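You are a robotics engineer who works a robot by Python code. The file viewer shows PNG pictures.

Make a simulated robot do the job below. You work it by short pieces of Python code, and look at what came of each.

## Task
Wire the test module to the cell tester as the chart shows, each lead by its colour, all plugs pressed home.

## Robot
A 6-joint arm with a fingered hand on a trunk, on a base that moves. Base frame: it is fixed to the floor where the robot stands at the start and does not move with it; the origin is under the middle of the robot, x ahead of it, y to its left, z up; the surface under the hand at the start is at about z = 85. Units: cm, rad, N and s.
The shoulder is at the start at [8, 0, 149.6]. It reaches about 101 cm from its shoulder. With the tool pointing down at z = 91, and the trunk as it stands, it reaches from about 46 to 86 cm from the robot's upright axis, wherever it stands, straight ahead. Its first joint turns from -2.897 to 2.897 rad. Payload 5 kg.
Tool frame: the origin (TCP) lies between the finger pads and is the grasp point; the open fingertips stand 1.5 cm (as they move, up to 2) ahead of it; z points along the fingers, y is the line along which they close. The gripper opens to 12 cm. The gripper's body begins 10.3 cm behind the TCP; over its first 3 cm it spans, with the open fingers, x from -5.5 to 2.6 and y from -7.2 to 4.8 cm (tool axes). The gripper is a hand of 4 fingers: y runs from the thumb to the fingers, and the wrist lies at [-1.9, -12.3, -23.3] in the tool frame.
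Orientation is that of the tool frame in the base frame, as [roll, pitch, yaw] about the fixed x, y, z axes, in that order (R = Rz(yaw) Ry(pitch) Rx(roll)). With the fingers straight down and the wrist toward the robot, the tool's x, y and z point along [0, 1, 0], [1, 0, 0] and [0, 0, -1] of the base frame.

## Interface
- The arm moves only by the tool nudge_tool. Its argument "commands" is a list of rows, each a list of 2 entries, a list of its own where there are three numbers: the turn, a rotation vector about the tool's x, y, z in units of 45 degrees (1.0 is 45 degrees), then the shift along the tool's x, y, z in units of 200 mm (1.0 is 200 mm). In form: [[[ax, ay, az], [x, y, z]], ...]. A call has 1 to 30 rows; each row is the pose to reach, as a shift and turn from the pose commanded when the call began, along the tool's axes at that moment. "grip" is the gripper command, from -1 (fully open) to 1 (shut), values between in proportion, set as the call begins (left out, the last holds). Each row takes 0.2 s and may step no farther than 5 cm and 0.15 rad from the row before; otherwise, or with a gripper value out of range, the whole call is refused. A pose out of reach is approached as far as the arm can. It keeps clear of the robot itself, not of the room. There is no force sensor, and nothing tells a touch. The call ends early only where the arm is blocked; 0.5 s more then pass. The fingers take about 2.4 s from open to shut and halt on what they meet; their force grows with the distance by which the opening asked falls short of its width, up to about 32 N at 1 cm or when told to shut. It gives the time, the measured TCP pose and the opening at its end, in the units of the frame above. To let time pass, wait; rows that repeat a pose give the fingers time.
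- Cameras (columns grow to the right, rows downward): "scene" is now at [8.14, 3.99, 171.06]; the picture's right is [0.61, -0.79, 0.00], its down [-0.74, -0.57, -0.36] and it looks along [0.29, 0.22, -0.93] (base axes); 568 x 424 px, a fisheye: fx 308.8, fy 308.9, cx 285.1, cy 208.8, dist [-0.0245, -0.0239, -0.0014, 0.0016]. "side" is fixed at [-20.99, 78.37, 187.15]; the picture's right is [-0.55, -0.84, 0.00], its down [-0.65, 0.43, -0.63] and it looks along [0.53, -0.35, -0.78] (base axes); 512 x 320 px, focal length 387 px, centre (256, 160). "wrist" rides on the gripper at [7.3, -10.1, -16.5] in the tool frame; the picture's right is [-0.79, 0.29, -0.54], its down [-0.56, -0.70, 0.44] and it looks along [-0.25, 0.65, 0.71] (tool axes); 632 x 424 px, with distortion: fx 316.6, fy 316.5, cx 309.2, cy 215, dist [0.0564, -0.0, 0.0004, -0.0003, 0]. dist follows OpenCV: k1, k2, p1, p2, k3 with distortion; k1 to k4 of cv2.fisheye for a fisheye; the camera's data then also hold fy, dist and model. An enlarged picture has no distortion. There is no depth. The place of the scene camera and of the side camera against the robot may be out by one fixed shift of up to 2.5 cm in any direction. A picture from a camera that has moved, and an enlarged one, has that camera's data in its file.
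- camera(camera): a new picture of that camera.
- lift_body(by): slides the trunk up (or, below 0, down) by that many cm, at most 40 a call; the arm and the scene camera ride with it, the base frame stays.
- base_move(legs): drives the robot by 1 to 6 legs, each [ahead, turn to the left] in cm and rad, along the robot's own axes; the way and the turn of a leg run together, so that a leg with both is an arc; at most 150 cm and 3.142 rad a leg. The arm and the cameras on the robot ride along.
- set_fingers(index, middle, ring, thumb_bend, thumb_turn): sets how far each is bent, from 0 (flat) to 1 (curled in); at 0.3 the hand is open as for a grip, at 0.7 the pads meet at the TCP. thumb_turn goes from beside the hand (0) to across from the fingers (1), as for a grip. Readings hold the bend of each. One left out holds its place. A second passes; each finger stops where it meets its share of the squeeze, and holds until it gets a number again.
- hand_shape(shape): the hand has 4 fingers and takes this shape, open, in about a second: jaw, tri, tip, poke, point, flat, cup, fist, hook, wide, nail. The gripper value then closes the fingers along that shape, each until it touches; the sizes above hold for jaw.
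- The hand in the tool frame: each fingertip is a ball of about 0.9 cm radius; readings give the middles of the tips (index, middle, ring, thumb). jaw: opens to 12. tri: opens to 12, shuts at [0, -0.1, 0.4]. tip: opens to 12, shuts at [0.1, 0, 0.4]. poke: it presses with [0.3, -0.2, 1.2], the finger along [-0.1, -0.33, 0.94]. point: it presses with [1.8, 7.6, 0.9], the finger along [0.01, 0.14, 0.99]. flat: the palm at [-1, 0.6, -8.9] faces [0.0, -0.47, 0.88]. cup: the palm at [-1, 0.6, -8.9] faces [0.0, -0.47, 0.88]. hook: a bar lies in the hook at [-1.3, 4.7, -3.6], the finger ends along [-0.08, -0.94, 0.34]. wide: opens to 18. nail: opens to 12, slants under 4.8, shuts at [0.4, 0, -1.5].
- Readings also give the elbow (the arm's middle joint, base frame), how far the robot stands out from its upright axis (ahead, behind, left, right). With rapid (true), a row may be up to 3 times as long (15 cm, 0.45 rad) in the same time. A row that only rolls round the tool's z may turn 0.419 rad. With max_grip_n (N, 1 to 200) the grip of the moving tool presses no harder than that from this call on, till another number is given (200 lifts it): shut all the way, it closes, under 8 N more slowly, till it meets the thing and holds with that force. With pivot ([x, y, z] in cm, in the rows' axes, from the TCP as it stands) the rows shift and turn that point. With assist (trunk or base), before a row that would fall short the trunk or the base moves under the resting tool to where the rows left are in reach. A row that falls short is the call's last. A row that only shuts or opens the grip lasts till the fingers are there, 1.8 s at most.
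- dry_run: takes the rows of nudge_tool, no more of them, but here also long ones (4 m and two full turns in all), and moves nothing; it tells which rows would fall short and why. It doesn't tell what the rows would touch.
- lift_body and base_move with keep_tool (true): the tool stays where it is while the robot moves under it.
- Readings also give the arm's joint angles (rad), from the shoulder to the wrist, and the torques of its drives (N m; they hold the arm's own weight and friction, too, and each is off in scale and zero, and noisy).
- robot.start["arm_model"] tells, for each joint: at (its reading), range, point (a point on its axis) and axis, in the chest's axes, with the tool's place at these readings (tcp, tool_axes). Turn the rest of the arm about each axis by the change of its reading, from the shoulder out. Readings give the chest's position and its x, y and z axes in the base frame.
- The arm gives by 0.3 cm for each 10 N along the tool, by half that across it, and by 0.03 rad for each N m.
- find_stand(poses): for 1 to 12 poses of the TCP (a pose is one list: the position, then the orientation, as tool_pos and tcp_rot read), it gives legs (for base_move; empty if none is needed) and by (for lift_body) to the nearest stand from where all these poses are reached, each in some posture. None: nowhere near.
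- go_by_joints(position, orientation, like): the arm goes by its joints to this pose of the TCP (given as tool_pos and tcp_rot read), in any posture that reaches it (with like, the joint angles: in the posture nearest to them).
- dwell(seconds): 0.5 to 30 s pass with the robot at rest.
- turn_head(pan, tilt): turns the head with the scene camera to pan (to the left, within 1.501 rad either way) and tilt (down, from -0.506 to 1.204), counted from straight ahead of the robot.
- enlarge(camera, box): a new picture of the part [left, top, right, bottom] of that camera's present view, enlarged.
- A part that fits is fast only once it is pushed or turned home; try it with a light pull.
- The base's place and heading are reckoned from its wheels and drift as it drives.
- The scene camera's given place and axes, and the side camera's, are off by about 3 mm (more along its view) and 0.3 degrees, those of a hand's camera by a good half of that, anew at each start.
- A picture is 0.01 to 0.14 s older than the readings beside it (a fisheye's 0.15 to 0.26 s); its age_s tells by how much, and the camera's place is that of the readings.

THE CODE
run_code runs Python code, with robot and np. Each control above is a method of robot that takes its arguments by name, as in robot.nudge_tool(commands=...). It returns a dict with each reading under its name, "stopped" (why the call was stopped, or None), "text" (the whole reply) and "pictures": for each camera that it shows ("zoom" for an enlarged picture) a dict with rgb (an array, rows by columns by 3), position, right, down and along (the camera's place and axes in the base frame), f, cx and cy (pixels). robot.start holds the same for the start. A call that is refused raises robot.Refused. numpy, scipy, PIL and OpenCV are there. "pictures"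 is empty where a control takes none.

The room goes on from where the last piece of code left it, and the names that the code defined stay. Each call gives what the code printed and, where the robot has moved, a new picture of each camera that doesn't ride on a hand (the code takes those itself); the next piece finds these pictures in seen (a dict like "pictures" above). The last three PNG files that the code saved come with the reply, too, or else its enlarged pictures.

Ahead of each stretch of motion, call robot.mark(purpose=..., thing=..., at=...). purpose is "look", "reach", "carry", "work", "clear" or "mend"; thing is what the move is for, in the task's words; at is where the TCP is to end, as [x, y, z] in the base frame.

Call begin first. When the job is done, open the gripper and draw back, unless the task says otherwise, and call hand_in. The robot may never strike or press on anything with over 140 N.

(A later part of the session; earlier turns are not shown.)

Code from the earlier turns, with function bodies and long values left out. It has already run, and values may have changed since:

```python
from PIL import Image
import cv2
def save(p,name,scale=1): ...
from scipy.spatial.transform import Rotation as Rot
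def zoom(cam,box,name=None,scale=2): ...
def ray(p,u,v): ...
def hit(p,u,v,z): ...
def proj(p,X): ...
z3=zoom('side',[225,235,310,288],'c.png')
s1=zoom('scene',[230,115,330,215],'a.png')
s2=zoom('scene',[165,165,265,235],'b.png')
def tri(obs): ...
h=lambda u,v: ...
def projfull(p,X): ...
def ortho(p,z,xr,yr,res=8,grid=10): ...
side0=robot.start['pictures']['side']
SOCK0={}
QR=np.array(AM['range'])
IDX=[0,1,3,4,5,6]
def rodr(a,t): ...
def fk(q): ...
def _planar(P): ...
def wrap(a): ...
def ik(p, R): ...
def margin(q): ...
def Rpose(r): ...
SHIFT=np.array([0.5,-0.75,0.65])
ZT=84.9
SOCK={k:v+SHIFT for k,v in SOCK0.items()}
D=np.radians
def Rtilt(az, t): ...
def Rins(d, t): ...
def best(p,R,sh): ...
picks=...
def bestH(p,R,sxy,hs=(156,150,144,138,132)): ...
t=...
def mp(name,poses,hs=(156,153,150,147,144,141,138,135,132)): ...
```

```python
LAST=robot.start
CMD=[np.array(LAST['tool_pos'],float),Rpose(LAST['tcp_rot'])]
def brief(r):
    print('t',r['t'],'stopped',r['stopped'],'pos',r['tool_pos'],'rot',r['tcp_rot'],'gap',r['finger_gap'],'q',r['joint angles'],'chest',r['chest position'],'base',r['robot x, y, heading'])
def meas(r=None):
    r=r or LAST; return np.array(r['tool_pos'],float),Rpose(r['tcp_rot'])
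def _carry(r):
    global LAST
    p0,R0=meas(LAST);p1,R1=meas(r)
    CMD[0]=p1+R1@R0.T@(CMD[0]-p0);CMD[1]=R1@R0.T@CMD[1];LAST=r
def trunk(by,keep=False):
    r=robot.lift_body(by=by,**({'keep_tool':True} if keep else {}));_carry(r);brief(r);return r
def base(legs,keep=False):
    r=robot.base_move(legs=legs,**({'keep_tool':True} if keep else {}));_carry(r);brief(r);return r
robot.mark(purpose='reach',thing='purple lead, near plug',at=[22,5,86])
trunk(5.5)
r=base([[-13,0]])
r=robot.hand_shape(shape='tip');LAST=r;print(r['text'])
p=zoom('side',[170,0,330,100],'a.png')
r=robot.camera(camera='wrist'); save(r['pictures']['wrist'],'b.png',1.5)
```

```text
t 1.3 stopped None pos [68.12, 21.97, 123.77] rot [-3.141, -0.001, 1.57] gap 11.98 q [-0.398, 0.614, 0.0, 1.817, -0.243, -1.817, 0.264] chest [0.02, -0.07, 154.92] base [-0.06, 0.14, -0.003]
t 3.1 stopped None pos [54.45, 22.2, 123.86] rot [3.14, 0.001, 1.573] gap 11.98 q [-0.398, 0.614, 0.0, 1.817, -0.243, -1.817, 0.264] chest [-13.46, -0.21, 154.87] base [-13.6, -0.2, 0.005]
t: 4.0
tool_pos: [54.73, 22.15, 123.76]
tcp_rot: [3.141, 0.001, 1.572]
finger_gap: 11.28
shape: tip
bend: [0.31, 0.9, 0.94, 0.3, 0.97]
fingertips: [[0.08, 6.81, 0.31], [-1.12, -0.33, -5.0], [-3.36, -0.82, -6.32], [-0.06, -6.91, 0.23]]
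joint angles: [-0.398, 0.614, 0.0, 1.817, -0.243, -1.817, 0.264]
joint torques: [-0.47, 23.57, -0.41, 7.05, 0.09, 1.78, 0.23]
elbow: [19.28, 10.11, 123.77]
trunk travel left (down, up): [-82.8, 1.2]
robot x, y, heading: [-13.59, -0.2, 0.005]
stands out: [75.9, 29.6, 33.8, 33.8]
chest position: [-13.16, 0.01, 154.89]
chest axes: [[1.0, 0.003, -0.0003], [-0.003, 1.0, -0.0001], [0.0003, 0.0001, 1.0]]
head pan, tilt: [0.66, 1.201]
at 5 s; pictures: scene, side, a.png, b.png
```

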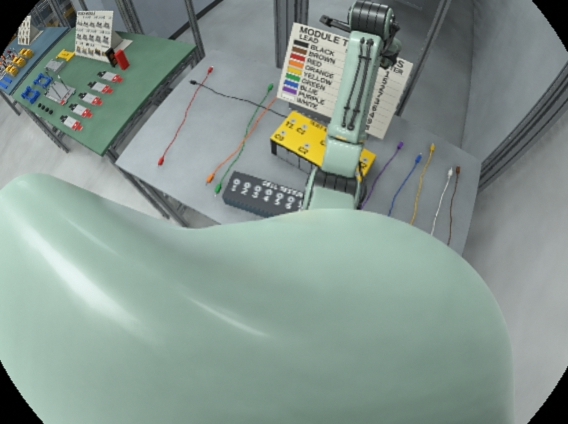

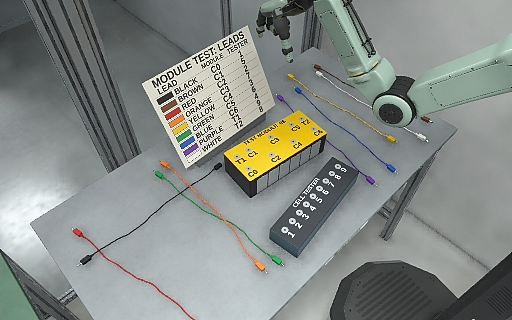

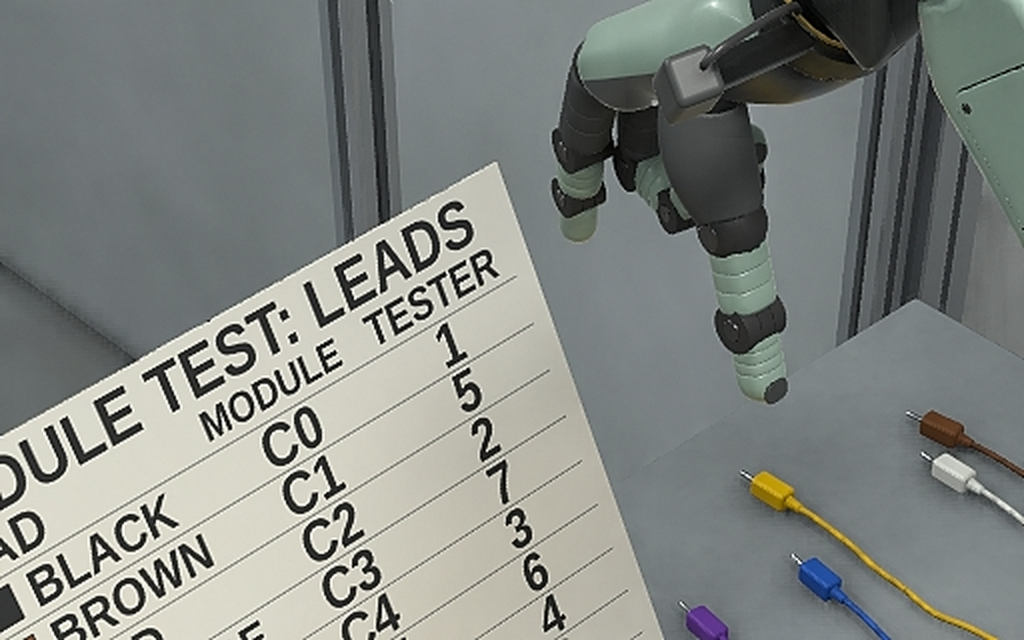

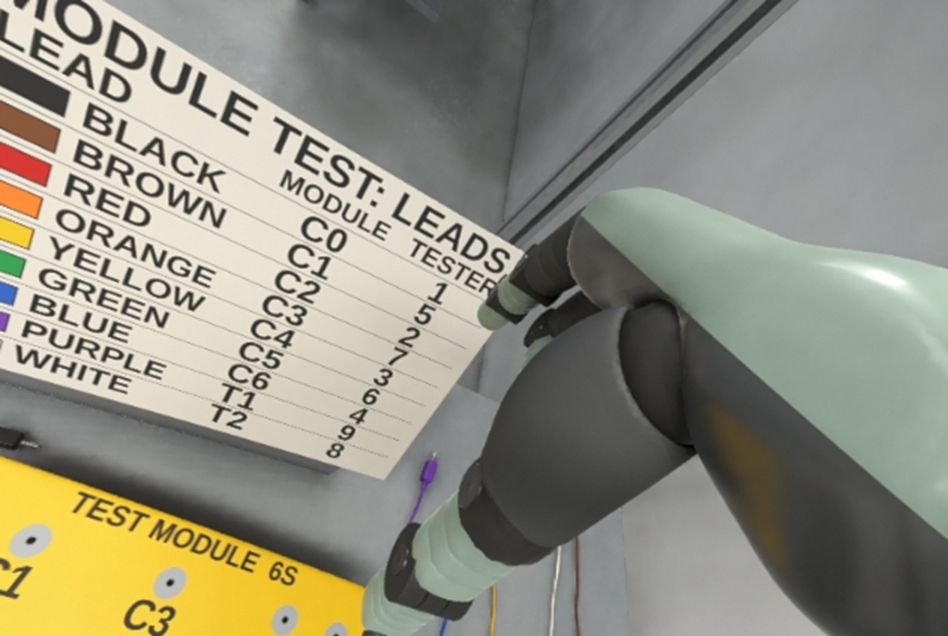

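```python
from scipy.interpolate import PchipInterpolator
from scipy.optimize import least_squares
def hand_spheres(g=3.0):
    a=g/2
    ch=[[(0.08,a+0.9,0.42,0.9),(0.4,a+2.0,-1.6,1.05),(0.8,a*0.6+3.5,-3.8,1.1),(1.4,3.3,-8.5,1.5)],
        [(0,-a-0.9,0.4,0.9),(0,-a-1.8,-2.1,1.1),(0,-a*0.6-3.3,-5.4,1.25),(0,-4.0,-10.5,2.4)],
        [(-1.1,-0.33,-5,0.9),(-1.1,0.9,-3.4,1.05),(-1.1,3.3,-3.9,1.1),(-0.9,3.3,-8.7,1.3)],
        [(-3.4,-0.8,-6.3,0.9),(-3.4,0.3,-4.6,1.05),(-3.4,2.7,-4.6,1.1),(-3.6,3.0,-9.2,1.5)],
        [(0.5,1.8,-10,2.4),(0.0,-4,-14,2.8)],[(-3.3,1.8,-10.3,2.4),(-3.0,-4,-14,2.8)],
        [(-1.9,-5,-13.6,4.0),(-1.94,-8.5,-18.2,4.5),(-1.94,-12.3,-23.3,6.0)],
        [(7.5,-10.7,-17.2,1.9),(1,-9,-18.5,1.3)]]
    out=[];lab=[]
    for n,c in zip(['index','thumb','middle','ring','palm','palm','wrist','cam'],ch):
        c=np.array(c,float)
        for i in range(len(c)-1):
            for s in np.linspace(0,1,4): out.append(c[i]*(1-s)+c[i+1]*s);lab.append(n+str(i))
    return np.array(out),lab
def mkbox(c0,c1,c2,zlo,zhi):
    c0,c1,c2=[np.array([*c[:2],0.]) for c in (c0,c1,c2)]
    a=c1-c0;b=c2-c1;ax=a/np.linalg.norm(a);ay=np.cross([0,0,1],ax)
    c=(c0+c2)/2;c[2]=(zlo+zhi)/2
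    return c,np.stack([ax,ay,[0,0,1]],1),np.array([np.linalg.norm(a)/2,abs(b@ay)/2,(zhi-zlo)/2])
S_=SHIFT
OBS={'module':mkbox(np.array([50.42,43.58])+S_[:2],np.array([53,11.83])+S_[:2],np.array([39.17,10.8])+S_[:2],ZT,94.57),
     'tester':mkbox(np.array([21.82,45.56])+S_[:2],np.array([32.47,13.38])+S_[:2],np.array([23.3,10.31])+S_[:2],ZT,90.77)}
TL=np.array([69.25,57.96,115.15])+S_;BL=np.array([55.33,55.25,88.51])+S_;BR=np.array([63.75,13.95,89.0])+S_;BR[2]=BL[2]
ax=(BR-BL)/np.linalg.norm(BR-BL);ay=TL-BL;ay-=ax*(ay@ax);Lh=np.linalg.norm(ay);ay/=Lh
OBS['chart']=((BL+BR)/2+ay*Lh/2,np.stack([ax,ay,np.cross(ax,ay)],1),np.array([np.linalg.norm(BR-BL)/2,Lh/2,0.4]))
OBS['table']=mkbox((2,92),(21.2,-38.3),(89.5,-26),ZT-4,ZT)
PLUGGED={}
def sdbox(P,b):
    q=np.abs((P-b[0])@b[1])-b[2]; return np.linalg.norm(np.maximum(q,0),axis=-1)+np.minimum(q.max(-1),0)
# map frame -> reading frame: X_r = Rz(th) X_m + t
MAP=[0.0,np.zeros(3)]
def Rz(a): return rodr(np.array([0,0,1.]),a)
def m2r(X): return np.asarray(X,float)@Rz(MAP[0]).T+MAP[1]
def r2m(X): return (np.asarray(X,float)-MAP[1])@Rz(MAP[0])
def chest(r=None):
    r=r or LAST; return np.array(r['chest position'],float),np.array(r['chest axes'],float).T
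def ikw(p,R,qprev=None,dz=0,ch=None):
    c,C=ch or chest(); s=ik(C.T@(p-c-[0,0,dz]),C.T@R)
    if not s: return None
    if qprev is None: qprev=np.array(LAST['joint angles'])
    s=[qprev+wrap(q-qprev) for q in s]
    return min(s,key=lambda q:np.abs(q-qprev).sum())
def clear(p,R,g=3.0,q=None,dz=0,ch=None):
    S,lab=hand_spheres(g);P=S[:,:3]@R.T+p;rad=S[:,3]
    if q is not None:
        c,C=ch or chest();pts=fk(q)[2]@C.T+c+[0,0,dz];E=pts[2];W=pts[4]
        A=np.array([E*(1-s)+W*s for s in np.linspace(0,1,6)]);P=np.vstack([P,A]);rad=np.r_[rad,[7.5,6.5,5.5,5.5,5.5,6]];lab=lab+['arm']*6
    P=r2m(P);out={}
    for k,b in OBS.items():
        d=sdbox(P,b)-rad;i=int(np.argmin(d));out[k]=(d[i],lab[i])
    for k in PLUGGED:
        d=sdbox(P,(SOCK[k]+[0,0,1.9],np.eye(3),np.array([.8,.8,1.9])))-rad;i=int(np.argmin(d))
        if 'plugs' not in out or d[i]<out['plugs'][0]: out['plugs']=(d[i],lab[i]+'/'+k)
    return out
def azt(R,near=None):
    y=R[:,1];az=np.arctan2(y[1],y[0])+np.pi/2
    if near is not None: az=near+wrap(az-near)
    p=np.array([np.cos(az),np.sin(az),0]);return az,np.arctan2(R[:,2]@p,-R[2,2])
def path(keys,v=4.0,w=0.13,ease=2.0,start=None):
    # keys: (pos,R) ; smooth through them from the commanded pose
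    K=[start or (CMD[0],CMD[1])]+[(np.array(k[0],float),k[1]) for k in keys]
    par=[];az=None
    for i,(p,R) in enumerate(K):
        a,t=azt(R,az);az=a;res=Rot.from_matrix(Rtilt(a,t).T@R).as_rotvec();par.append([*p,a,t,*res])
    par=np.array(par)
    seg=[max(np.linalg.norm(par[i+1,:3]-par[i,:3])/v,np.linalg.norm(par[i+1,3:]-par[i,3:])/w,1e-3) for i in range(len(K)-1)]
    u=np.r_[0,np.cumsum(seg)]
    f=PchipInterpolator(u,par,axis=0)
    us=np.linspace(0,u[-1],400);X=f(us)
    ds=np.maximum(np.linalg.norm(np.diff(X[:,:3],axis=0),axis=1)/v,np.linalg.norm(np.diff(X[:,3:],axis=0),axis=1)/w)+1e-9
    s=np.r_[0,np.cumsum(ds)];L=s[-1]
    n=max(1,int(np.ceil(L+ease)));tt=np.linspace(0,n,400)
    vel=np.clip(np.minimum(tt,n-tt)/max(ease,1e-3),0,1);S=np.r_[0,np.cumsum((vel[1:]+vel[:-1])/2)];S=S/S[-1]*L
    X=f(np.interp(np.interp(np.arange(1,n+1),tt,S),s,us))
    return [(x[:3],Rtilt(x[3],x[4])@Rot.from_rotvec(x[5:]).as_matrix()) for x in X]
def check(ps,g=3.0,dz=0,q0=None,ch=None,verbose=True):
    q=np.array(LAST['joint angles']) if q0 is None else q0;mm=(9,);worst={};mj=0
    for i,(p,R) in enumerate(ps):
        qn=ikw(p,R,q,dz,ch)
        if qn is None:
            if verbose: print('row',i,'out of reach')
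            return -9,None
        mj=max(mj,np.abs(qn-q).max());q=qn
        m=[min(q[j]-QR[j,0],QR[j,1]-q[j]) for j in IDX];mm=min(mm,(round(min(m),2),IDX[int(np.argmin(m))],i))
        if verbose:
            for k,(d,l) in clear(p,R,g,q,dz,ch).items():
                if k not in worst or d<worst[k][0]: worst[k]=(round(float(d),1),l,i)
    if verbose: print(len(ps),'rows; margin',tuple(float(x) for x in mm),'max dq %.2f'%mj,'q end',q,{k:v for k,v in worst.items() if v[0]<8})
    return mm[0],q
def torows(ps):
    return [[(Rot.from_matrix(CMD[1].T@R).as_rotvec()/(np.pi/4)).tolist(),(CMD[1].T@(p-CMD[0])/20).tolist()] for p,R in ps]
def run(ps,quiet=False,**kw):
    global LAST
    ps=list(ps)
    while ps:
        n=len(ps) if len(ps)<=30 else (len(ps)+1)//2 if len(ps)<=60 else 30
        part,ps=ps[:n],ps[n:]
        r=robot.nudge_tool(commands=torows(part),**kw);LAST=r
        CMD[0],CMD[1]=part[-1][0].copy(),part[-1][1].copy()
        if r['stopped']:
            print('STOPPED',r['text']);CMD[0],CMD[1]=meas(r);return r
    if not quiet:
        p,R=meas(r);print('t',r['t'],'pos',r['tool_pos'],'err',p-CMD[0],'rot err',np.round(Rot.from_matrix(R@CMD[1].T).as_rotvec(),3).tolist(),'gap',r['finger_gap'],'q',r['joint angles'],'chest',r['chest position'])
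    return r
def sidezoom(X,w=18,name=None,scale=2,cam='side'):
    # enlarged picture centred on the point X (map frame for side, reading frame for others)
    if cam=='side': uv=projfull(side0,np.array(X)-SHIFT);W,H=512,320;hw,hh=w,w*H/W
    else:
        p=robot.camera(camera=cam)['pictures'][cam];uv=projfull(p,np.array(X)-(SHIFT if cam=='scene' else 0));H,W=p['rgb'].shape[:2];hw,hh=w,w*(H/W if cam=='wrist' else 1)
    u=min(max(uv[0],hw),W-hw);v=min(max(uv[1],hh),H-hh)
    p=zoom(cam,[u-hw,v-hh,u+hw,v+hh],name,scale);p=dict(p)
    if cam in('side','scene'): p['position']=p['position']+SHIFT
    return p
pz=sidezoom((22,5,85.6),42,'a.png')
print(pz['f'])
```

```text
2360.9
at 7 s; pictures: a.png
```

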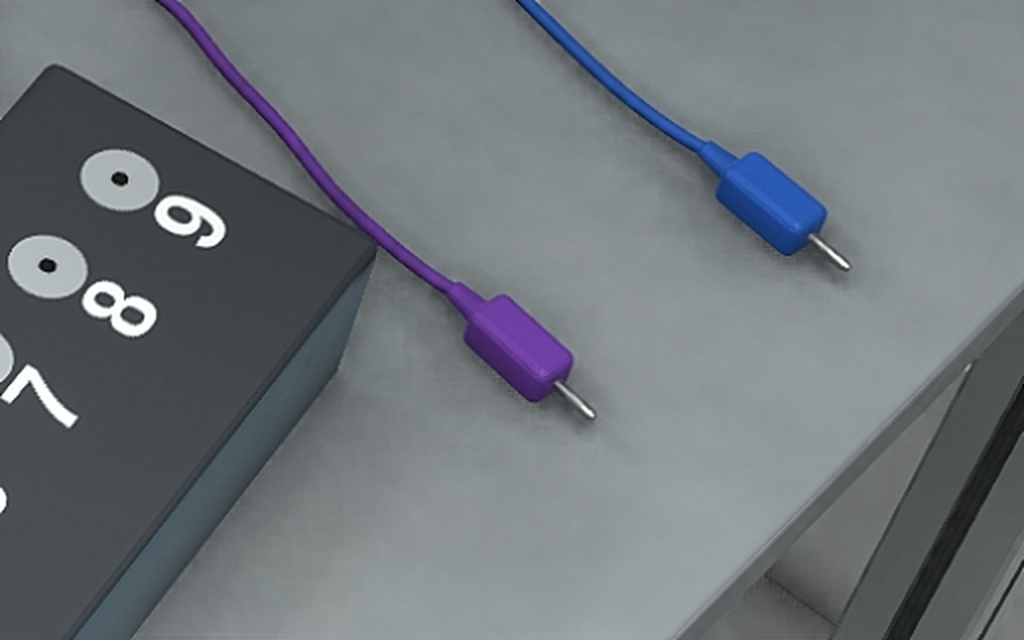

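```python
def ontable(p,tip,neck,z=None,sc=2):
    z=ZT+0.72 if z is None else z
    f=lambda u,v:((u+.5)/sc-.5,(v+.5)/sc-.5)
    a=hit(p,*f(*tip),z);b=hit(p,*f(*neck),z);L=np.linalg.norm(a-b);d=(a-b)/L
    c=(a+b)/2-d*0.2
    print('centre',c,'az %.1f'%np.degrees(np.arctan2(d[1],d[0])),'len %.2f'%L);return c,np.arctan2(d[1],d[0])
c,az=ontable(pz,(596,418),(452,287))
ontable(pz,(851,270),(704,148))
gv=lambda g:1-2*g/12
for t in (0,10,20):
    R=Rtilt(az,D(t));p=c+[0,0,0.3]-R@np.array([0.05,0,0.42])
    print(t,clear(p,R,2.6),ikw(p,R))
R=Rtilt(az,D(20));hov=c+[0,-0.5,9]
ps=path([((42,13,112),Rtilt(D(125),D(5))),(hov,R)])
check(ps,3.0)
print(robot.dry_run(commands=torows(ps))['text'])
```

```text
centre [21.31  5.39 85.62] az -178.3 len 5.29
centre [21.04 -3.84 85.62] az -177.2 len 5.24
0 {'module': (np.float64(13.054244423589664), 'palm0'), 'tester': (np.float64(0.5036972975772505), 'ring1'), 'chart': (np.float64(37.94189616540028), 'palm0'), 'table': (np.float64(0.119999999999996), 'index0')} [ 0.24 -0.2   0.    1.75  0.63 -1.71 -1.8 ]
10 {'module': (np.float64(11.191721859786671), 'palm0'), 'tester': (np.float64(-0.007090636522527616), 'middle1'), 'chart': (np.float64(36.054715847888254), 'palm0'), 'table': (np.float64(0.125209445330006), 'index0')} [ 0.2  -0.1   0.    1.64  0.61 -1.82 -1.68]
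20 {'module': (np.float64(9.502954690822314), 'palm0'), 'tester': (np.float64(-0.2840650834194841), 'middle1'), 'chart': (np.float64(34.27824535007816), 'palm0'), 'table': (np.float64(0.12169284524943291), 'thumb0')} [ 0.18  0.    0.    1.49  0.6  -1.91 -1.58]
15 rows; margin (-0.11, 5.0, 14.0) max dq 0.15 q end [ 0.2  -0.02  0.    1.75  0.66 -2.11 -1.43] {'tester': (4.1, 'index0', 13)}
would fall short: row 13, 14, 15 (row 13: joint 5 at its end (1 is at the shoulder); short by 3.0 cm and 0.122 rad; no clear posture reaches the last pose from here; it does with the base -20.0 cm ahead and 0.0 to the left; it does with the tool turned by [0.0, -0.262, 0.0] rad about the base axes; with assist the robot looks for a place from which the rows are in reach)
fingertips at the last pose, as now bent (base frame): [[21.1, 11.7, 94.4], [24.5, 4.6, 99.4], [26.8, 4.2, 99.6], [21.6, -2.1, 94.4]]
at 9 s; pictures: scene, side
```

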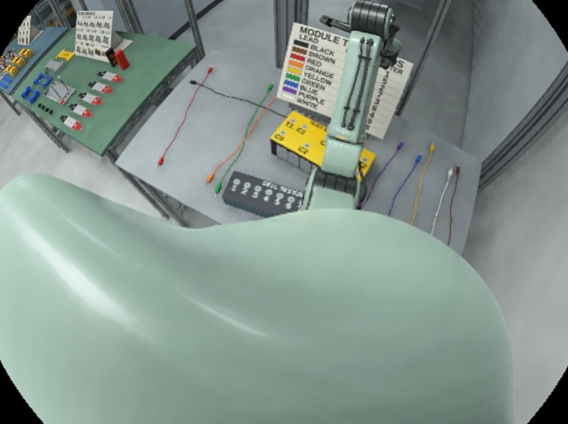

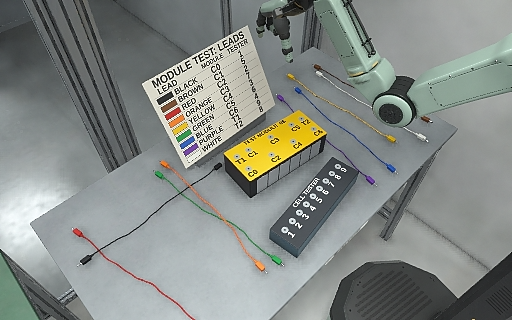

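```python
hov=c+[0,-0.6,7.5]
ps=path([((42,13,112),Rtilt(D(125),D(-5))),(hov,Rtilt(az,D(8)))])
m,q=check(ps,3.0)
robot.mark(purpose='reach',thing='purple lead, near plug',at=(c+[0,0,0.7]).tolist())
r=run(ps,grip=gv(2.8));print(r['fingertips'],r['bend'])
w0=robot.camera(camera='wrist')['pictures']['wrist'];save(w0,'a.png',1.5)
sd=sidezoom(meas()[0]+[0,0,2],60,'b.png')
wz=sidezoom((hov+c)/2+[0,0,1],110,'c.png',scale=1.6,cam='wrist');print(wz['rgb'].shape,wz['f'])
```

```text
15 rows; margin (0.04, 5.0, 14.0) max dq 0.17 q end [ 0.23 -0.13  0.    1.87  0.65 -1.97 -1.59] {'tester': (3.0, 'index0', 13), 'table': (6.9, 'index0', 14)}
t 12.6 pos [21.44, 4.74, 93.06] err [ 0.13 -0.05 -0.06] rot err [0.005, 0.002, -0.001] gap 2.84 q [0.23, -0.12, 0.0, 1.857, 0.651, -1.969, -1.593] chest [-13.2, -0.01, 154.89]
[[0.02, 2.33, 0.57], [-1.2, -0.42, -5.49], [-3.3, -0.8, -6.47], [-0.02, -2.48, 0.22]] [0.6, 0.93, 0.95, 0.61, 1.0]
(421, 632, 3) 916.1
at 13 s; pictures: scene, side, a.png, b.png, c.png
```

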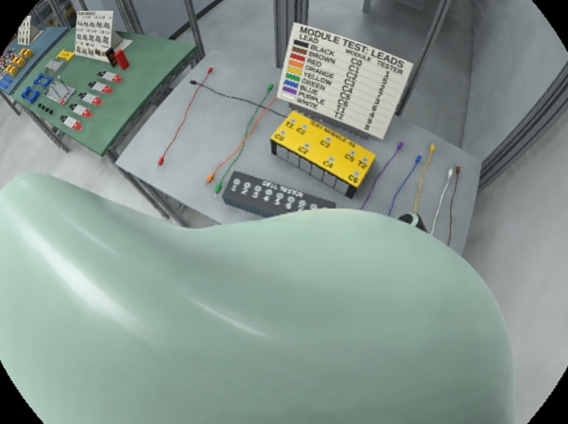

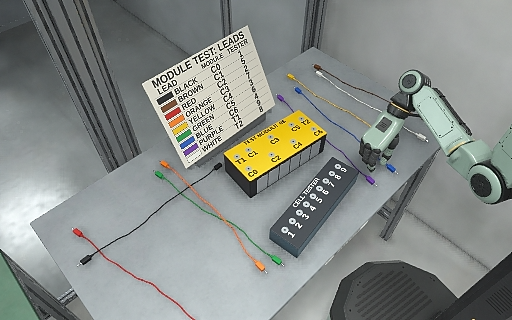

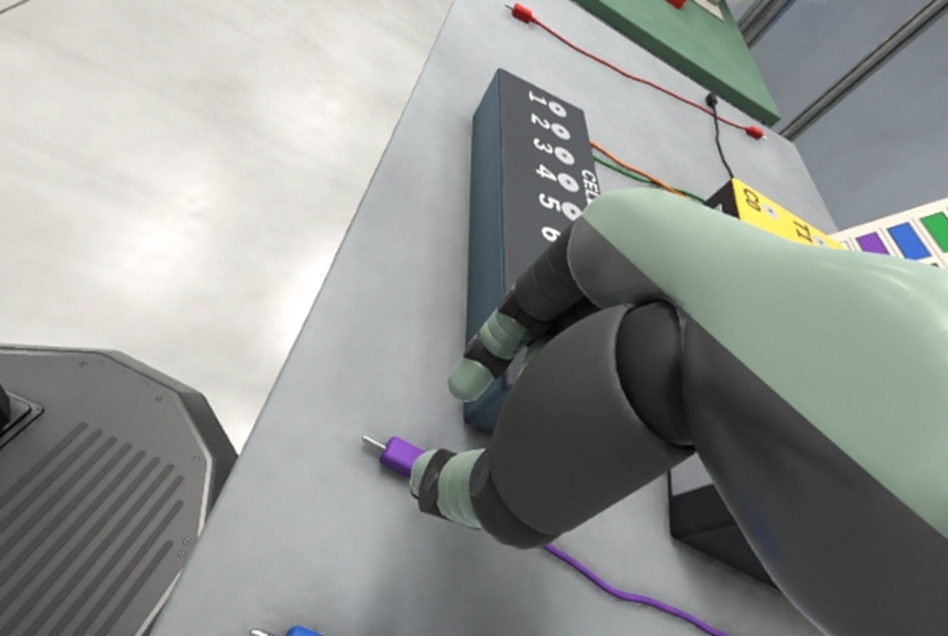

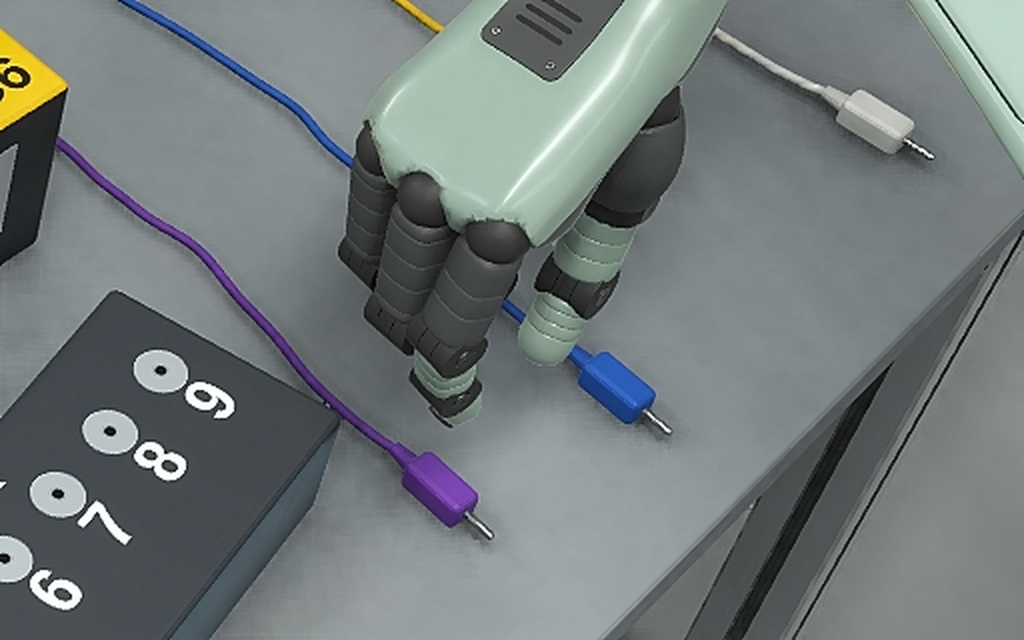

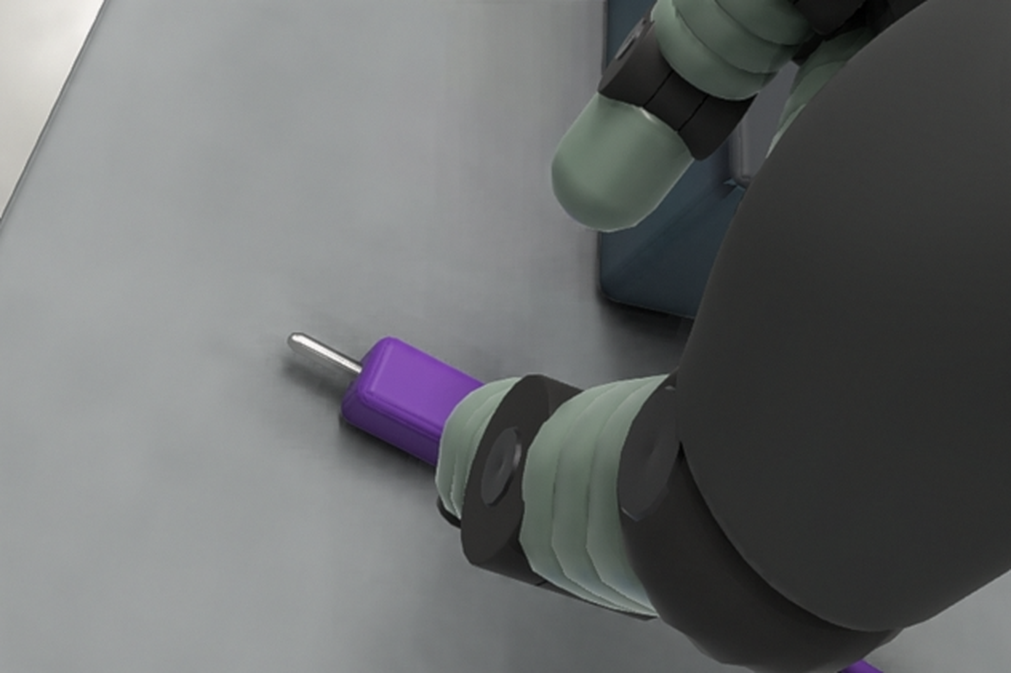

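```python
def draw(p,name,sc=2,circles=(),pts=(),lines=(),crop=None,ticks=True):
    im=np.array(Image.fromarray(np.asarray(p['rgb']).astype(np.uint8)).resize((int(p['rgb'].shape[1]*sc),int(p['rgb'].shape[0]*sc)),Image.LANCZOS))
    T=lambda X:(projfull(p,X)+.5)*sc-.5
    I=lambda uv:tuple(int(round(x*16)) for x in uv)
    for X,r,col in circles:
        d=np.array(X)-p['position'];e=d/np.linalg.norm(d);a=np.cross(e,[0.3,0.2,1]);a/=np.linalg.norm(a);b=np.cross(e,a)
        th=np.linspace(0,2*np.pi,40)[:,None];U=T(np.array(X)+r*(np.cos(th)*a+np.sin(th)*b))
        cv2.polylines(im,[np.round(U*16).astype(np.int32)],True,col,1,cv2.LINE_AA,4)
    for X,col in pts: cv2.circle(im,I(T(X)),32,col,-1,cv2.LINE_AA,4)
    for L,col in lines: cv2.polylines(im,[np.round(T(np.array(L))*16).astype(np.int32)],False,col,1,cv2.LINE_AA,4)
    if crop: im=im[crop[1]:crop[3],crop[0]:crop[2]]
    if name: Image.fromarray(im).save(name)
    return im
def tips(r=None):
    r=r or LAST;p,R=meas(r);return np.array(r['fingertips'])@R.T+p
S,lab=hand_spheres(3.0);p,R=meas();Pw=S[:,:3]@R.T+p
cir=[(Pw[i],S[i,3],(255,0,0)) for i in range(48) if i%4 in(0,) or i%12==11]+[(f,0.9,(0,255,255)) for f in tips()]
draw(sd,'a.png',2,cir)
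draw(wz,'b.png',1.6,[(f,0.9,(0,255,255)) for f in tips()],pts=[(c+np.array([np.cos(az),np.sin(az),0])*2.85,(255,0,0))]+[(np.array([23.8,9.56,z]),(255,0,0)) for z in (ZT,90.6)])
hh=lambda u,v,s:((u+.5)/s-.5,(v+.5)/s-.5)
print(tri([(wz,*hh(289,339,1.6)),(sd,*h(494,539))]),hit(wz,*hh(289,339,1.6),ZT+.72))
print({k:v for k,v in wz.items() if k!='rgb'})
print('cam in tool',R.T@(wz['position']-p),R.T@wz['right']*100,R.T@wz['down']*100,R.T@wz['along']*100)
```

```text
(array([18.58,  5.46, 85.77]), array([0.19, 0.19])) [18.77  5.59 85.62]
{'position': array([ 16.91,  -5.56, 110.3 ]), 'right': array([0.85, 0.31, 0.43]), 'down': array([ 0.51, -0.68, -0.52]), 'along': array([ 0.13,  0.66, -0.74]), 'f': 916.1, 'cx': 375.9, 'cy': -8.0, 'age_s': 0.047}
cam in tool [  7.21 -10.09 -16.44] [-78.84  28.89 -54.32] [-56.14 -69.91  44.29] [-25.17  65.41  71.33]
at 13 s; pictures: a.png, b.png
```

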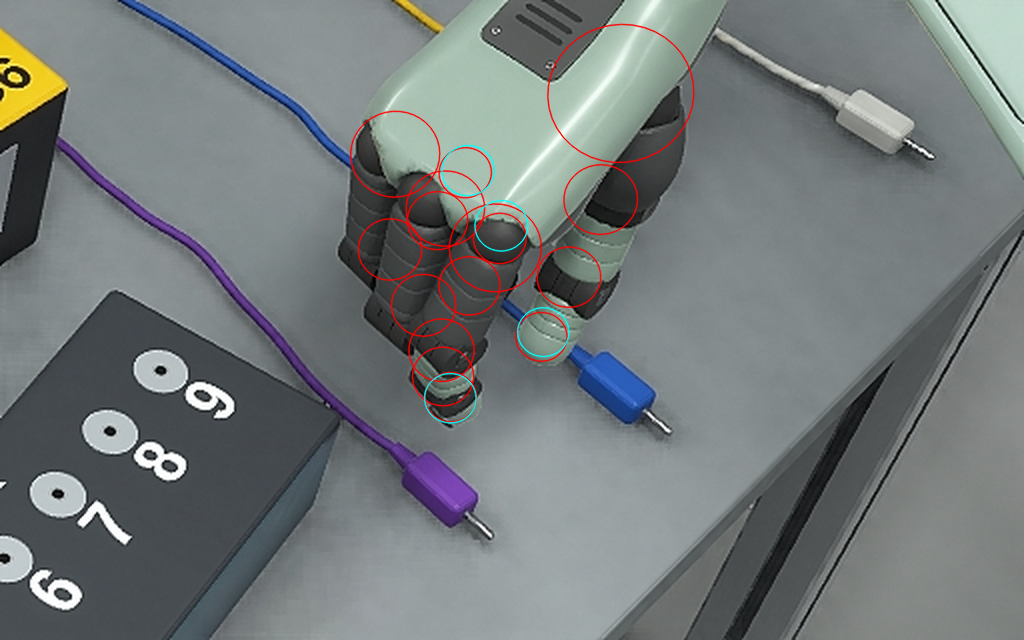

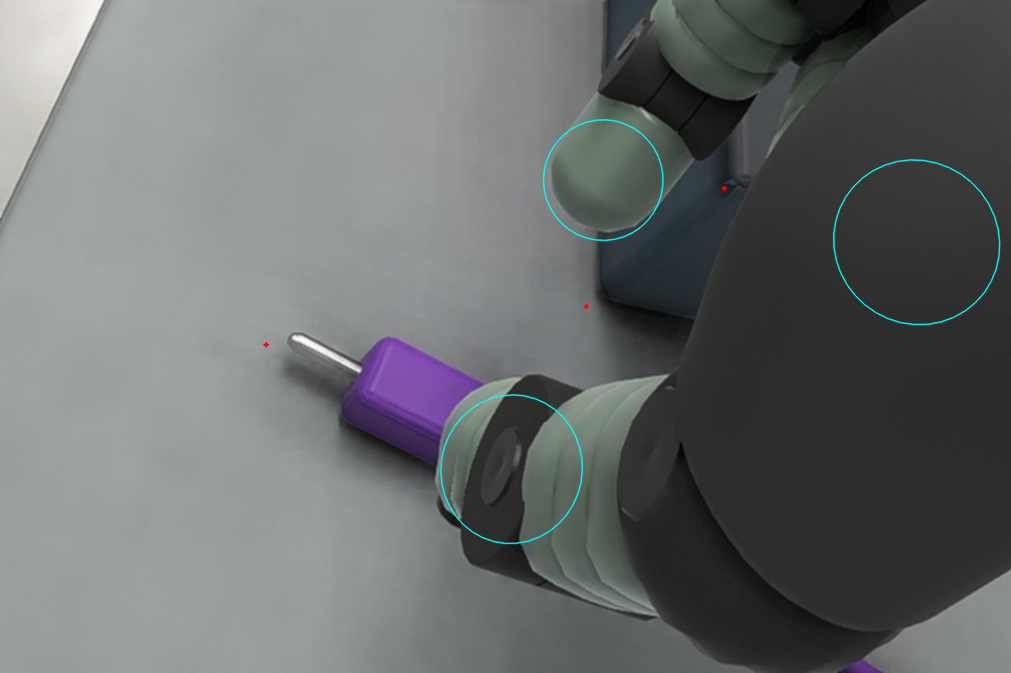

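```python
import os;print(sorted(os.listdir('.')))
from scipy import ndimage as ndi
def rect(p,X,half=1.6,res=40):
    n=int(2*half*res)+1;g=np.linspace(-half,half,n);A,B=np.meshgrid(g,g,indexing='ij')
    P=np.stack([X[0]-A,X[1]-B,np.full_like(A,X[2])],-1);uv=projfull(p,P).astype(np.float32)
    H,W=p['rgb'].shape[:2]
    if uv[...,0].min()<0 or uv[...,1].min()<0 or uv[...,0].max()>W-1 or uv[...,1].max()>H-1: ok=False
    else: ok=True
    return cv2.remap(np.asarray(p['rgb']).astype(np.float32),uv[...,0],uv[...,1],cv2.INTER_CUBIC),ok
def findsock(p,X,search=0.9):
    res=30;half=1.45+search;im,ok=rect(p,X,half,res)
    b=im[...,2]  # blue channel: disc is bright on both yellow and dark tops
    n=int(1.4*res);g=np.arange(-n,n+1)/res;rr=np.hypot(*np.meshgrid(g,g))
    T=(np.clip((1.1-rr)*10+.5,0,1)*np.clip((rr-0.22)*10+.5,0,1)).astype(np.float32);M=(rr<1.3).astype(np.float32)
    sc=cv2.matchTemplate(b,T,cv2.TM_CCOEFF_NORMED,mask=M);sc[~np.isfinite(sc)]=0
    i,j=np.unravel_index(np.argmax(sc),sc.shape);s=sc[i,j]
    di=dj=0
    if 0<i<sc.shape[0]-1 and 0<j<sc.shape[1]-1:
        di=(sc[i-1,j]-sc[i+1,j])/(2*(sc[i-1,j]-2*s+sc[i+1,j]));dj=(sc[i,j-1]-sc[i,j+1])/(2*(sc[i,j-1]-2*s+sc[i,j+1]))
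    else: s=0
    c0=(b.shape[0]-1)/2
    return np.array([X[0]-(i+di+n-c0)/res,X[1]-(j+dj+n-c0)/res,X[2]]),float(s)
def rawzoom(cam,X,w):
    p=sidezoom(X,w,cam=cam)
    if cam!='wrist': p['position']=p['position']-SHIFT
    return p
OB=[]  # (cam, stand, key, campos, camaxes, ray in cam axes, weight)
STAND=1
def camax(p): return np.stack([p['right'],p['down'],p['along']],1)
def addob(cam,key,p,X,stand=None,sig=1.0):
    A=camax(p);d=np.linalg.solve(A,np.array(X)-p['position']);OB.append((cam,STAND if stand is None else stand,key,p['position'].copy(),A,d/np.linalg.norm(d),sig))
def grab(cam,p,keys,thr=0.85,stand=None,off=None,show=True):
    out={}
    for k in keys:
        X0=(SOCK[k]-SHIFT if cam=='side' else m2r(SOCK[k])-(SHIFT if cam=='scene' else 0))
        if (X0-p['position'])@p['along']<=0: continue
        X,s=findsock(p,X0)
        if s>thr: addob(cam,k,p,X,stand);out[k]=(np.round(X-X0,2)[:2].tolist(),round(s,2))
    if show: print(cam,out)
    return out
MK=['T1','C1','C0','C2','C3','C4','C5','T2','C6'];TK=[str(i) for i in range(1,10)]
grab('side',rawzoom('side',SOCK['C3'],56),MK,stand=0);grab('side',rawzoom('side',SOCK['5'],70),TK,stand=0)
grab('scene',s1,MK,stand=0);grab('scene',s2,TK,stand=0)
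grab('scene',rawzoom('scene',SOCK['C3'],62),MK);grab('scene',rawzoom('scene',SOCK['4'],62),TK)
p=rawzoom('wrist',SOCK['3'],80);grab('wrist',p,TK);save(p,'a.png',1.3)
p=rawzoom('wrist',SOCK['C0'],55);grab('wrist',p,MK,0.8)
```

```text
['.link', '.mark', '.new', '.shown', 'a.png', 'b.png', 'c.png', 'now.json', 'pics', 'printed.txt']
side {'T1': ([-0.02, -0.0], 0.9), 'C1': ([0.02, -0.0], 0.91), 'C0': ([-0.02, 0.02], 0.9), 'C2': ([-0.02, -0.02], 0.9), 'C3': ([0.04, -0.01], 0.91), 'C4': ([-0.01, -0.02], 0.9), 'C5': ([-0.04, 0.05], 0.91), 'T2': ([-0.01, -0.0], 0.9), 'C6': ([-0.03, 0.05], 0.91)}
side {}
scene {'T1': ([-0.26, -0.07], 0.9), 'C1': ([-0.22, -0.05], 0.9), 'C0': ([-0.24, -0.05], 0.9), 'C2': ([-0.24, -0.05], 0.9), 'C3': ([-0.21, -0.03], 0.9)}
scene {}
scene {'T1': ([-0.38, -0.08], 0.9), 'C1': ([-0.33, -0.07], 0.9), 'C0': ([-0.36, -0.06], 0.9), 'C2': ([-0.35, -0.07], 0.9), 'C3': ([-0.3, -0.04], 0.91), 'C4': ([-0.34, -0.04], 0.91), 'C5': ([-0.36, 0.04], 0.91), 'T2': ([-0.34, 0.0], 0.91), 'C6': ([-0.35, 0.05], 0.91)}
scene {'1': ([-0.25, -0.14], 0.85), '2': ([-0.29, -0.09], 0.85), '3': ([-0.26, -0.07], 0.85), '4': ([-0.25, -0.03], 0.86)}
wrist {'1': ([0.22, 0.3], 0.85)}
wrist {'C0': ([0.23, 0.45], 0.88)}
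at 13 s; pictures: a.png
```

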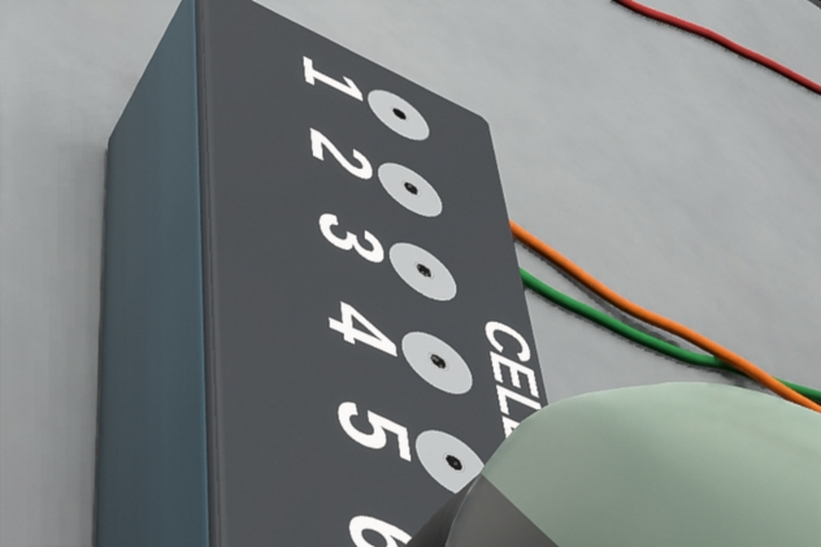

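```python
p=rawzoom('scene',SOCK['C2'],45);X,s=findsock(p,SOCK['C2']-SHIFT);im,_=rect(p,X,1.6,40)
g=np.linspace(-1.6,1.6,im.shape[0]);rr=np.hypot(*np.meshgrid(g,g))
print([(round(a,2),int(im[...,2][(rr>=a-.025)&(rr<a+.025)].mean())) for a in np.arange(0.1,1.3,.05)])
def findsock(p,X,search=0.9,RD=1.0):
    res=30;half=1.3+search;im,ok=rect(p,X,half,res)
    b=im[...,2]
    n=int(1.25*res);g=np.arange(-n,n+1)/res;rr=np.hypot(*np.meshgrid(g,g))
    T=(np.clip((RD-rr)*10+.5,0,1)*np.clip((rr-0.2)*10+.5,0,1)).astype(np.float32);M=(rr<RD+.18).astype(np.float32)
    sc=cv2.matchTemplate(b,T,cv2.TM_CCOEFF_NORMED,mask=M);sc[~np.isfinite(sc)]=0
    i,j=np.unravel_index(np.argmax(sc),sc.shape);s=sc[i,j]
    di=dj=0
    if 0<i<sc.shape[0]-1 and 0<j<sc.shape[1]-1:
        di=(sc[i-1,j]-sc[i+1,j])/(2*(sc[i-1,j]-2*s+sc[i+1,j]));dj=(sc[i,j-1]-sc[i,j+1])/(2*(sc[i,j-1]-2*s+sc[i,j+1]))
    else: s=0
    c0=(b.shape[0]-1)/2
    return np.array([X[0]-(i+di+n-c0)/res,X[1]-(j+dj+n-c0)/res,X[2]]),float(s)
OB.clear()
grab('side',rawzoom('side',SOCK['C3'],56),MK,stand=0);grab('side',rawzoom('side',SOCK['5'],80),TK,stand=0)
grab('scene',s1,MK,stand=0);grab('scene',s2,TK,stand=0)
grab('scene',rawzoom('scene',SOCK['C3'],62),MK);grab('scene',rawzoom('scene',SOCK['4'],62),TK)
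grab('wrist',rawzoom('wrist',SOCK['3'],80),TK);grab('wrist',rawzoom('wrist',SOCK['C0'],55),MK)
grab('wrist',robot.start['pictures']['wrist'],MK)
```

```text
[(np.float64(0.1), 20), (np.float64(0.15), 28), (np.float64(0.2), 75), (np.float64(0.25), 144), (np.float64(0.3), 185), (np.float64(0.35), 192), (np.float64(0.4), 191), (np.float64(0.45), 191), (np.float64(0.5), 191), (np.float64(0.55), 191), (np.float64(0.6), 191), (np.float64(0.65), 191), (np.float64(0.7), 191), (np.float64(0.75), 191), (np.float64(0.8), 191), (np.float64(0.85), 189), (np.float64(0.9), 181), (np.float64(0.95), 161), (np.float64(1.0), 131), (np.float64(1.05), 97), (np.float64(1.1), 70), (np.float64(1.15), 56), (np.float64(1.2), 53), (np.float64(1.25), 53)]
side {'T1': ([-0.02, 0.0], 0.95), 'C1': ([0.01, -0.0], 0.95), 'C0': ([-0.02, 0.02], 0.95), 'C2': ([-0.02, -0.01], 0.95), 'C3': ([0.03, -0.01], 0.95), 'C4': ([-0.02, -0.02], 0.94), 'C5': ([-0.04, 0.05], 0.95), 'T2': ([-0.02, 0.0], 0.94), 'C6': ([-0.04, 0.05], 0.95)}
side {'1': ([0.0, -0.02], 0.94), '2': ([-0.03, 0.01], 0.94), '3': ([0.0, 0.01], 0.93), '4': ([0.02, 0.03], 0.94), '5': ([0.01, 0.03], 0.95), '6': ([0.02, 0.01], 0.94), '7': ([0.02, 0.01], 0.95), '8': ([0.01, 0.02], 0.94), '9': ([-0.01, 0.04], 0.94)}
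scene {'T1': ([-0.26, -0.07], 0.96), 'C1': ([-0.23, -0.06], 0.96), 'C0': ([-0.24, -0.05], 0.96), 'C2': ([-0.25, -0.05], 0.96), 'C3': ([-0.21, -0.03], 0.97)}
scene {'1': ([-0.14, -0.1], 0.96), '2': ([-0.19, -0.05], 0.96), '3': ([-0.17, -0.04], 0.96), '4': ([-0.15, -0.0], 0.95)}
scene {'T1': ([-0.37, -0.08], 0.94), 'C1': ([-0.34, -0.07], 0.95), 'C0': ([-0.36, -0.07], 0.94), 'C2': ([-0.35, -0.07], 0.94), 'C3': ([-0.31, -0.04], 0.95), 'C4': ([-0.34, -0.04], 0.95), 'C5': ([-0.37, 0.04], 0.95), 'T2': ([-0.34, 0.0], 0.95), 'C6': ([-0.35, 0.05], 0.95)}
scene {'1': ([-0.28, -0.15], 0.95), '2': ([-0.32, -0.1], 0.96), '3': ([-0.29, -0.08], 0.95), '4': ([-0.27, -0.05], 0.95), '5': ([-0.29, -0.03], 0.96), '6': ([-0.28, -0.03], 0.96), '7': ([-0.28, -0.02], 0.95)}
wrist {'1': ([0.19, 0.27], 0.92), '2': ([0.16, 0.28], 0.92), '3': ([0.2, 0.27], 0.93), '4': ([0.22, 0.28], 0.93)}
wrist {'C0': ([0.22, 0.45], 0.94)}
wrist {}
at 13 s; pictures: 054_zoom.png, 056_zoom.png, 058_zoom.png
```

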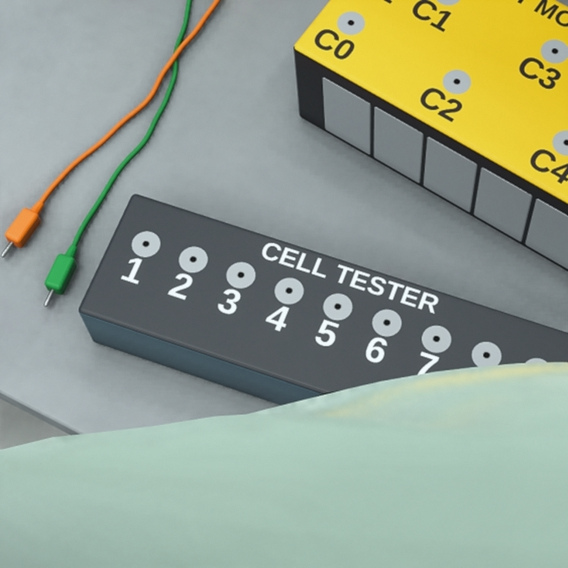

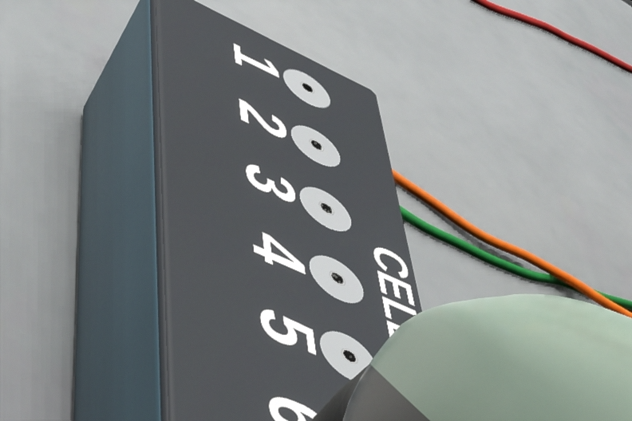

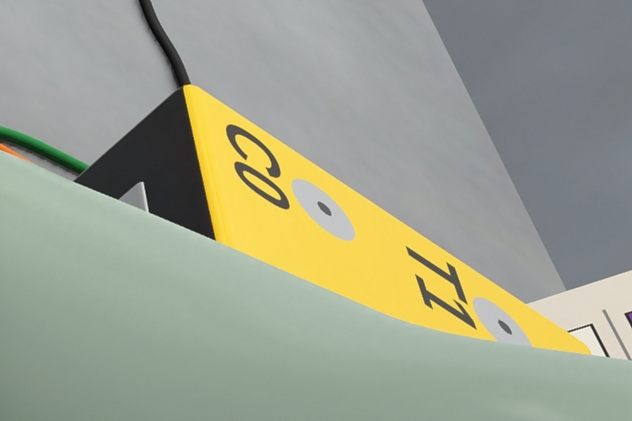

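```python
LAY={'C0':(-3,13.5),'C2':(-3,4.5),'C4':(-3,-4.5),'C6':(-3,-13.5),'T1':(3,13.5),'C1':(3,9),'C3':(3,0),'C5':(3,-9),'T2':(3,-13.5)}
for i in range(1,10): LAY[str(i)]=(0,(5-i)*3.6)
FREE={}   # name -> initial point (map frame), on-axis plug points share one height
KNOWN=[]  # (cam,stand,campos,axes,ray,point in the reading frame,sigma cm)
def addpix(cam,key,p,uv,sc,stand=None,sig=1.0,init=None):
    p=dict(p)
    if p.get('shifted',cam!='wrist'): p['position']=p['position']-SHIFT
    d=ray(p,*hh(*uv,sc));addob(cam,key,p,p['position']+d*50,stand,sig)
    if init is not None: FREE[key]=np.array(init,float)
def addknown(cam,p,uv,sc,X,sig=0.08,stand=None):
    p=dict(p)
    if p.get('shifted',cam!='wrist'): p['position']=p['position']-SHIFT
    A=camax(p);d=np.linalg.solve(A,ray(p,*hh(*uv,sc)));KNOWN.append((cam,STAND if stand is None else stand,p['position'].copy(),A,d,np.array(X),sig))
CAL={}
def unpack(x,stands,fk_):
    c={'mod':x[0:4],'tes':x[4:8],'side':x[8:14],'scene':x[14:20],'wrist':x[20:26],'shift':x[26:29],'scale':x[29:32],'zax':x[32]};i=33
    c['st']={1:np.zeros(3)}
    for s in stands:
        if s!=1: c['st'][s]=x[i:i+3];i+=3
    c['free']={}
    for k in fk_:
        c['free'][k]=np.array([x[i],x[i+1],c['zax']]);i+=2
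    return c
def sockpos(c,k):
    if k in c['free']: return c['free'][k]
    b=c['tes'] if k.isdigit() else c['mod'];l=np.array(LAY[k])*([1,1+c['scale'][0]] if k.isdigit() else [1+c['scale'][2],1+c['scale'][1]])
    cs,sn=np.cos(b[3]),np.sin(b[3]);return np.array([b[0]+cs*l[0]-sn*l[1],b[1]+sn*l[0]+cs*l[1],b[2]])
PIV=np.array([35,25,0.])
def st2m(c,s,X,vec=False):
    o=c['st'][s];Rr=Rz(o[2]);return Rr@X if vec else Rr@(X-PIV)+PIV+[o[0],o[1],0]
def campose(c,cam,s,pos,A):
    e=c[cam];A2=A@Rot.from_rotvec(e[3:]).as_matrix();p2=pos+A@e[:3]+(c['shift'] if cam!='wrist' else 0)
    if cam=='side': s=0
    return st2m(c,s,p2),st2m(c,s,A2,True)
def BA(show=True):
    global ZT
    stands=sorted({0,1,STAND}|{o[1] for o in OB});fk_=list(FREE)
    x0=np.r_[45.4,26.2,94.6,0.08,24.4,27.6,90.8,0.32,np.zeros(18),SHIFT,0,0,0,85.6,np.zeros(3*(len(stands)-1)),*[FREE[k][:2] for k in fk_]]
    def res(x,split=False):
        c=unpack(x,stands,fk_);r=[];cache={}
        for cam,s,k,pos,A,d,sig in OB:
            key=(cam,s,pos.tobytes())
            if key not in cache: cache[key]=campose(c,cam,s,pos,A)
            p2,A2=cache[key];v=sockpos(c,k)-p2;dd=A2@d;e=A2.T@(v-dd*(v@dd)/(dd@dd))
            r+=list(e/(0.03*sig*(1 if cam!='wrist' else max(0.7,np.linalg.norm(v)/30))))
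        for cam,s,pos,A,d,X,sig in KNOWN:
            p2,A2=campose(c,cam,s,pos,A);v=st2m(c,s,X)-p2;dd=A2@d;r+=list((v-dd*(v@dd)/(dd@dd))/sig)
        n=len(r)
        for cam,sp,sr in(('side',.3,.005),('scene',.3,.005),('wrist',.15,.003)): r+=list(c[cam][:3]/sp)+list(c[cam][3:]/sr)
        r+=list(c['shift']/1.5)+list(c['scale']/[0.002,0.002,0.01])+[(c['zax']-85.6)/1.0]
        for s in stands:
            if s!=1: r+=list(c['st'][s]/([.3,.4,.008] if s==0 else [2,2,.04]))
        return (np.array(r),n) if split else np.array(r)
    so=least_squares(res,x0,loss='soft_l1',x_scale='jac');c=unpack(so.x,stands,fk_);CAL.clear();CAL.update(c)
    cov=np.linalg.pinv(so.jac.T@so.jac);sd_=np.sqrt(np.diag(cov))
    for k in LAY: SOCK[k]=sockpos(c,k)
    o=c['st'][STAND];MAP[0]=-o[2];MAP[1]=PIV-Rz(-o[2])@(PIV+[o[0],o[1],0])
    if show:
        r,n=res(so.x,True);print('rms',np.sqrt(np.mean(r[:n]**2)).round(2),'max',np.abs(r[:n]).max().round(1),'n',len(OB))
        with np.printoptions(precision=4):
            print('mod',c['mod'],sd_[:4],'tes',c['tes'],sd_[4:8],'zax %.2f+-%.2f'%(c['zax'],sd_[32]));print('wrist',c['wrist'],'shift',c['shift'],'scale',c['scale'],'st',c['st'][STAND])
    return c
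def fix(cam,p,shifted=None):
    # picture with the calibrated camera pose, in the current READING frame
    p=dict(p);pos=p['position']-(SHIFT if (cam!='wrist' if shifted is None else shifted) else 0)
    p2,A2=campose(CAL,cam,STAND,pos,camax(p));A2=Rz(MAP[0])@A2
    p['position']=m2r(p2);p['right'],p['down'],p['along']=A2.T;return p
F=tips()
addknown('wrist',wz,(607,176),1.6,F[0]);addknown('side',sd,(546,339),2,F[3],0.1);addknown('side',sd,(455,399),2,F[0],0.12)
addpix('wrist','ptip',wz,(292,340),1.6,init=(18.6,5.5,85.6));addpix('side','ptip',sd,(492,537),2,stand=0)
for k,(a,b,i) in {'otip':((505,461),(122,661),(13.8,51.4,85.6)),'gtip':((719,373),(230,795),(12.8,46.1,85.6))}.items():
    addpix('side',k,dict(z3,shifted=False),a,2,0,2,init=i);addpix('scene',k,dict(s2,shifted=False),b,2,0,2)
cc=BA();print(cc['free'],cc['side'],cc['scene'],cc['st'])
```

```text
rms 0.16 max 0.9 n 54
mod [45.3915 26.4259 94.683   0.0812] [0.0931 0.112  0.1257 0.0025] tes [24.5174 27.6206 90.8891  0.3226] [0.083  0.0982 0.1109 0.0025] zax 85.80+-0.12
wrist [-0.0602  0.0218 -0.0666 -0.0006  0.0001  0.0013] shift [ 1.1518 -1.0197  0.4371] scale [-0.0002  0.0003  0.0005] st [0. 0. 0.]
{'ptip': array([18.76,  5.44, 85.8 ]), 'otip': array([13.99, 51.3 , 85.8 ]), 'gtip': array([13.03, 46.01, 85.8 ])} [ 0.07  0.06  0.04 -0.   -0.   -0.  ] [ 0.05 -0.11 -0.05  0.   -0.   -0.  ] {1: array([0., 0., 0.]), 0: array([-0.15,  0.01,  0.  ])}
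at 13 s; pictures: none, as the robot has not moved
```

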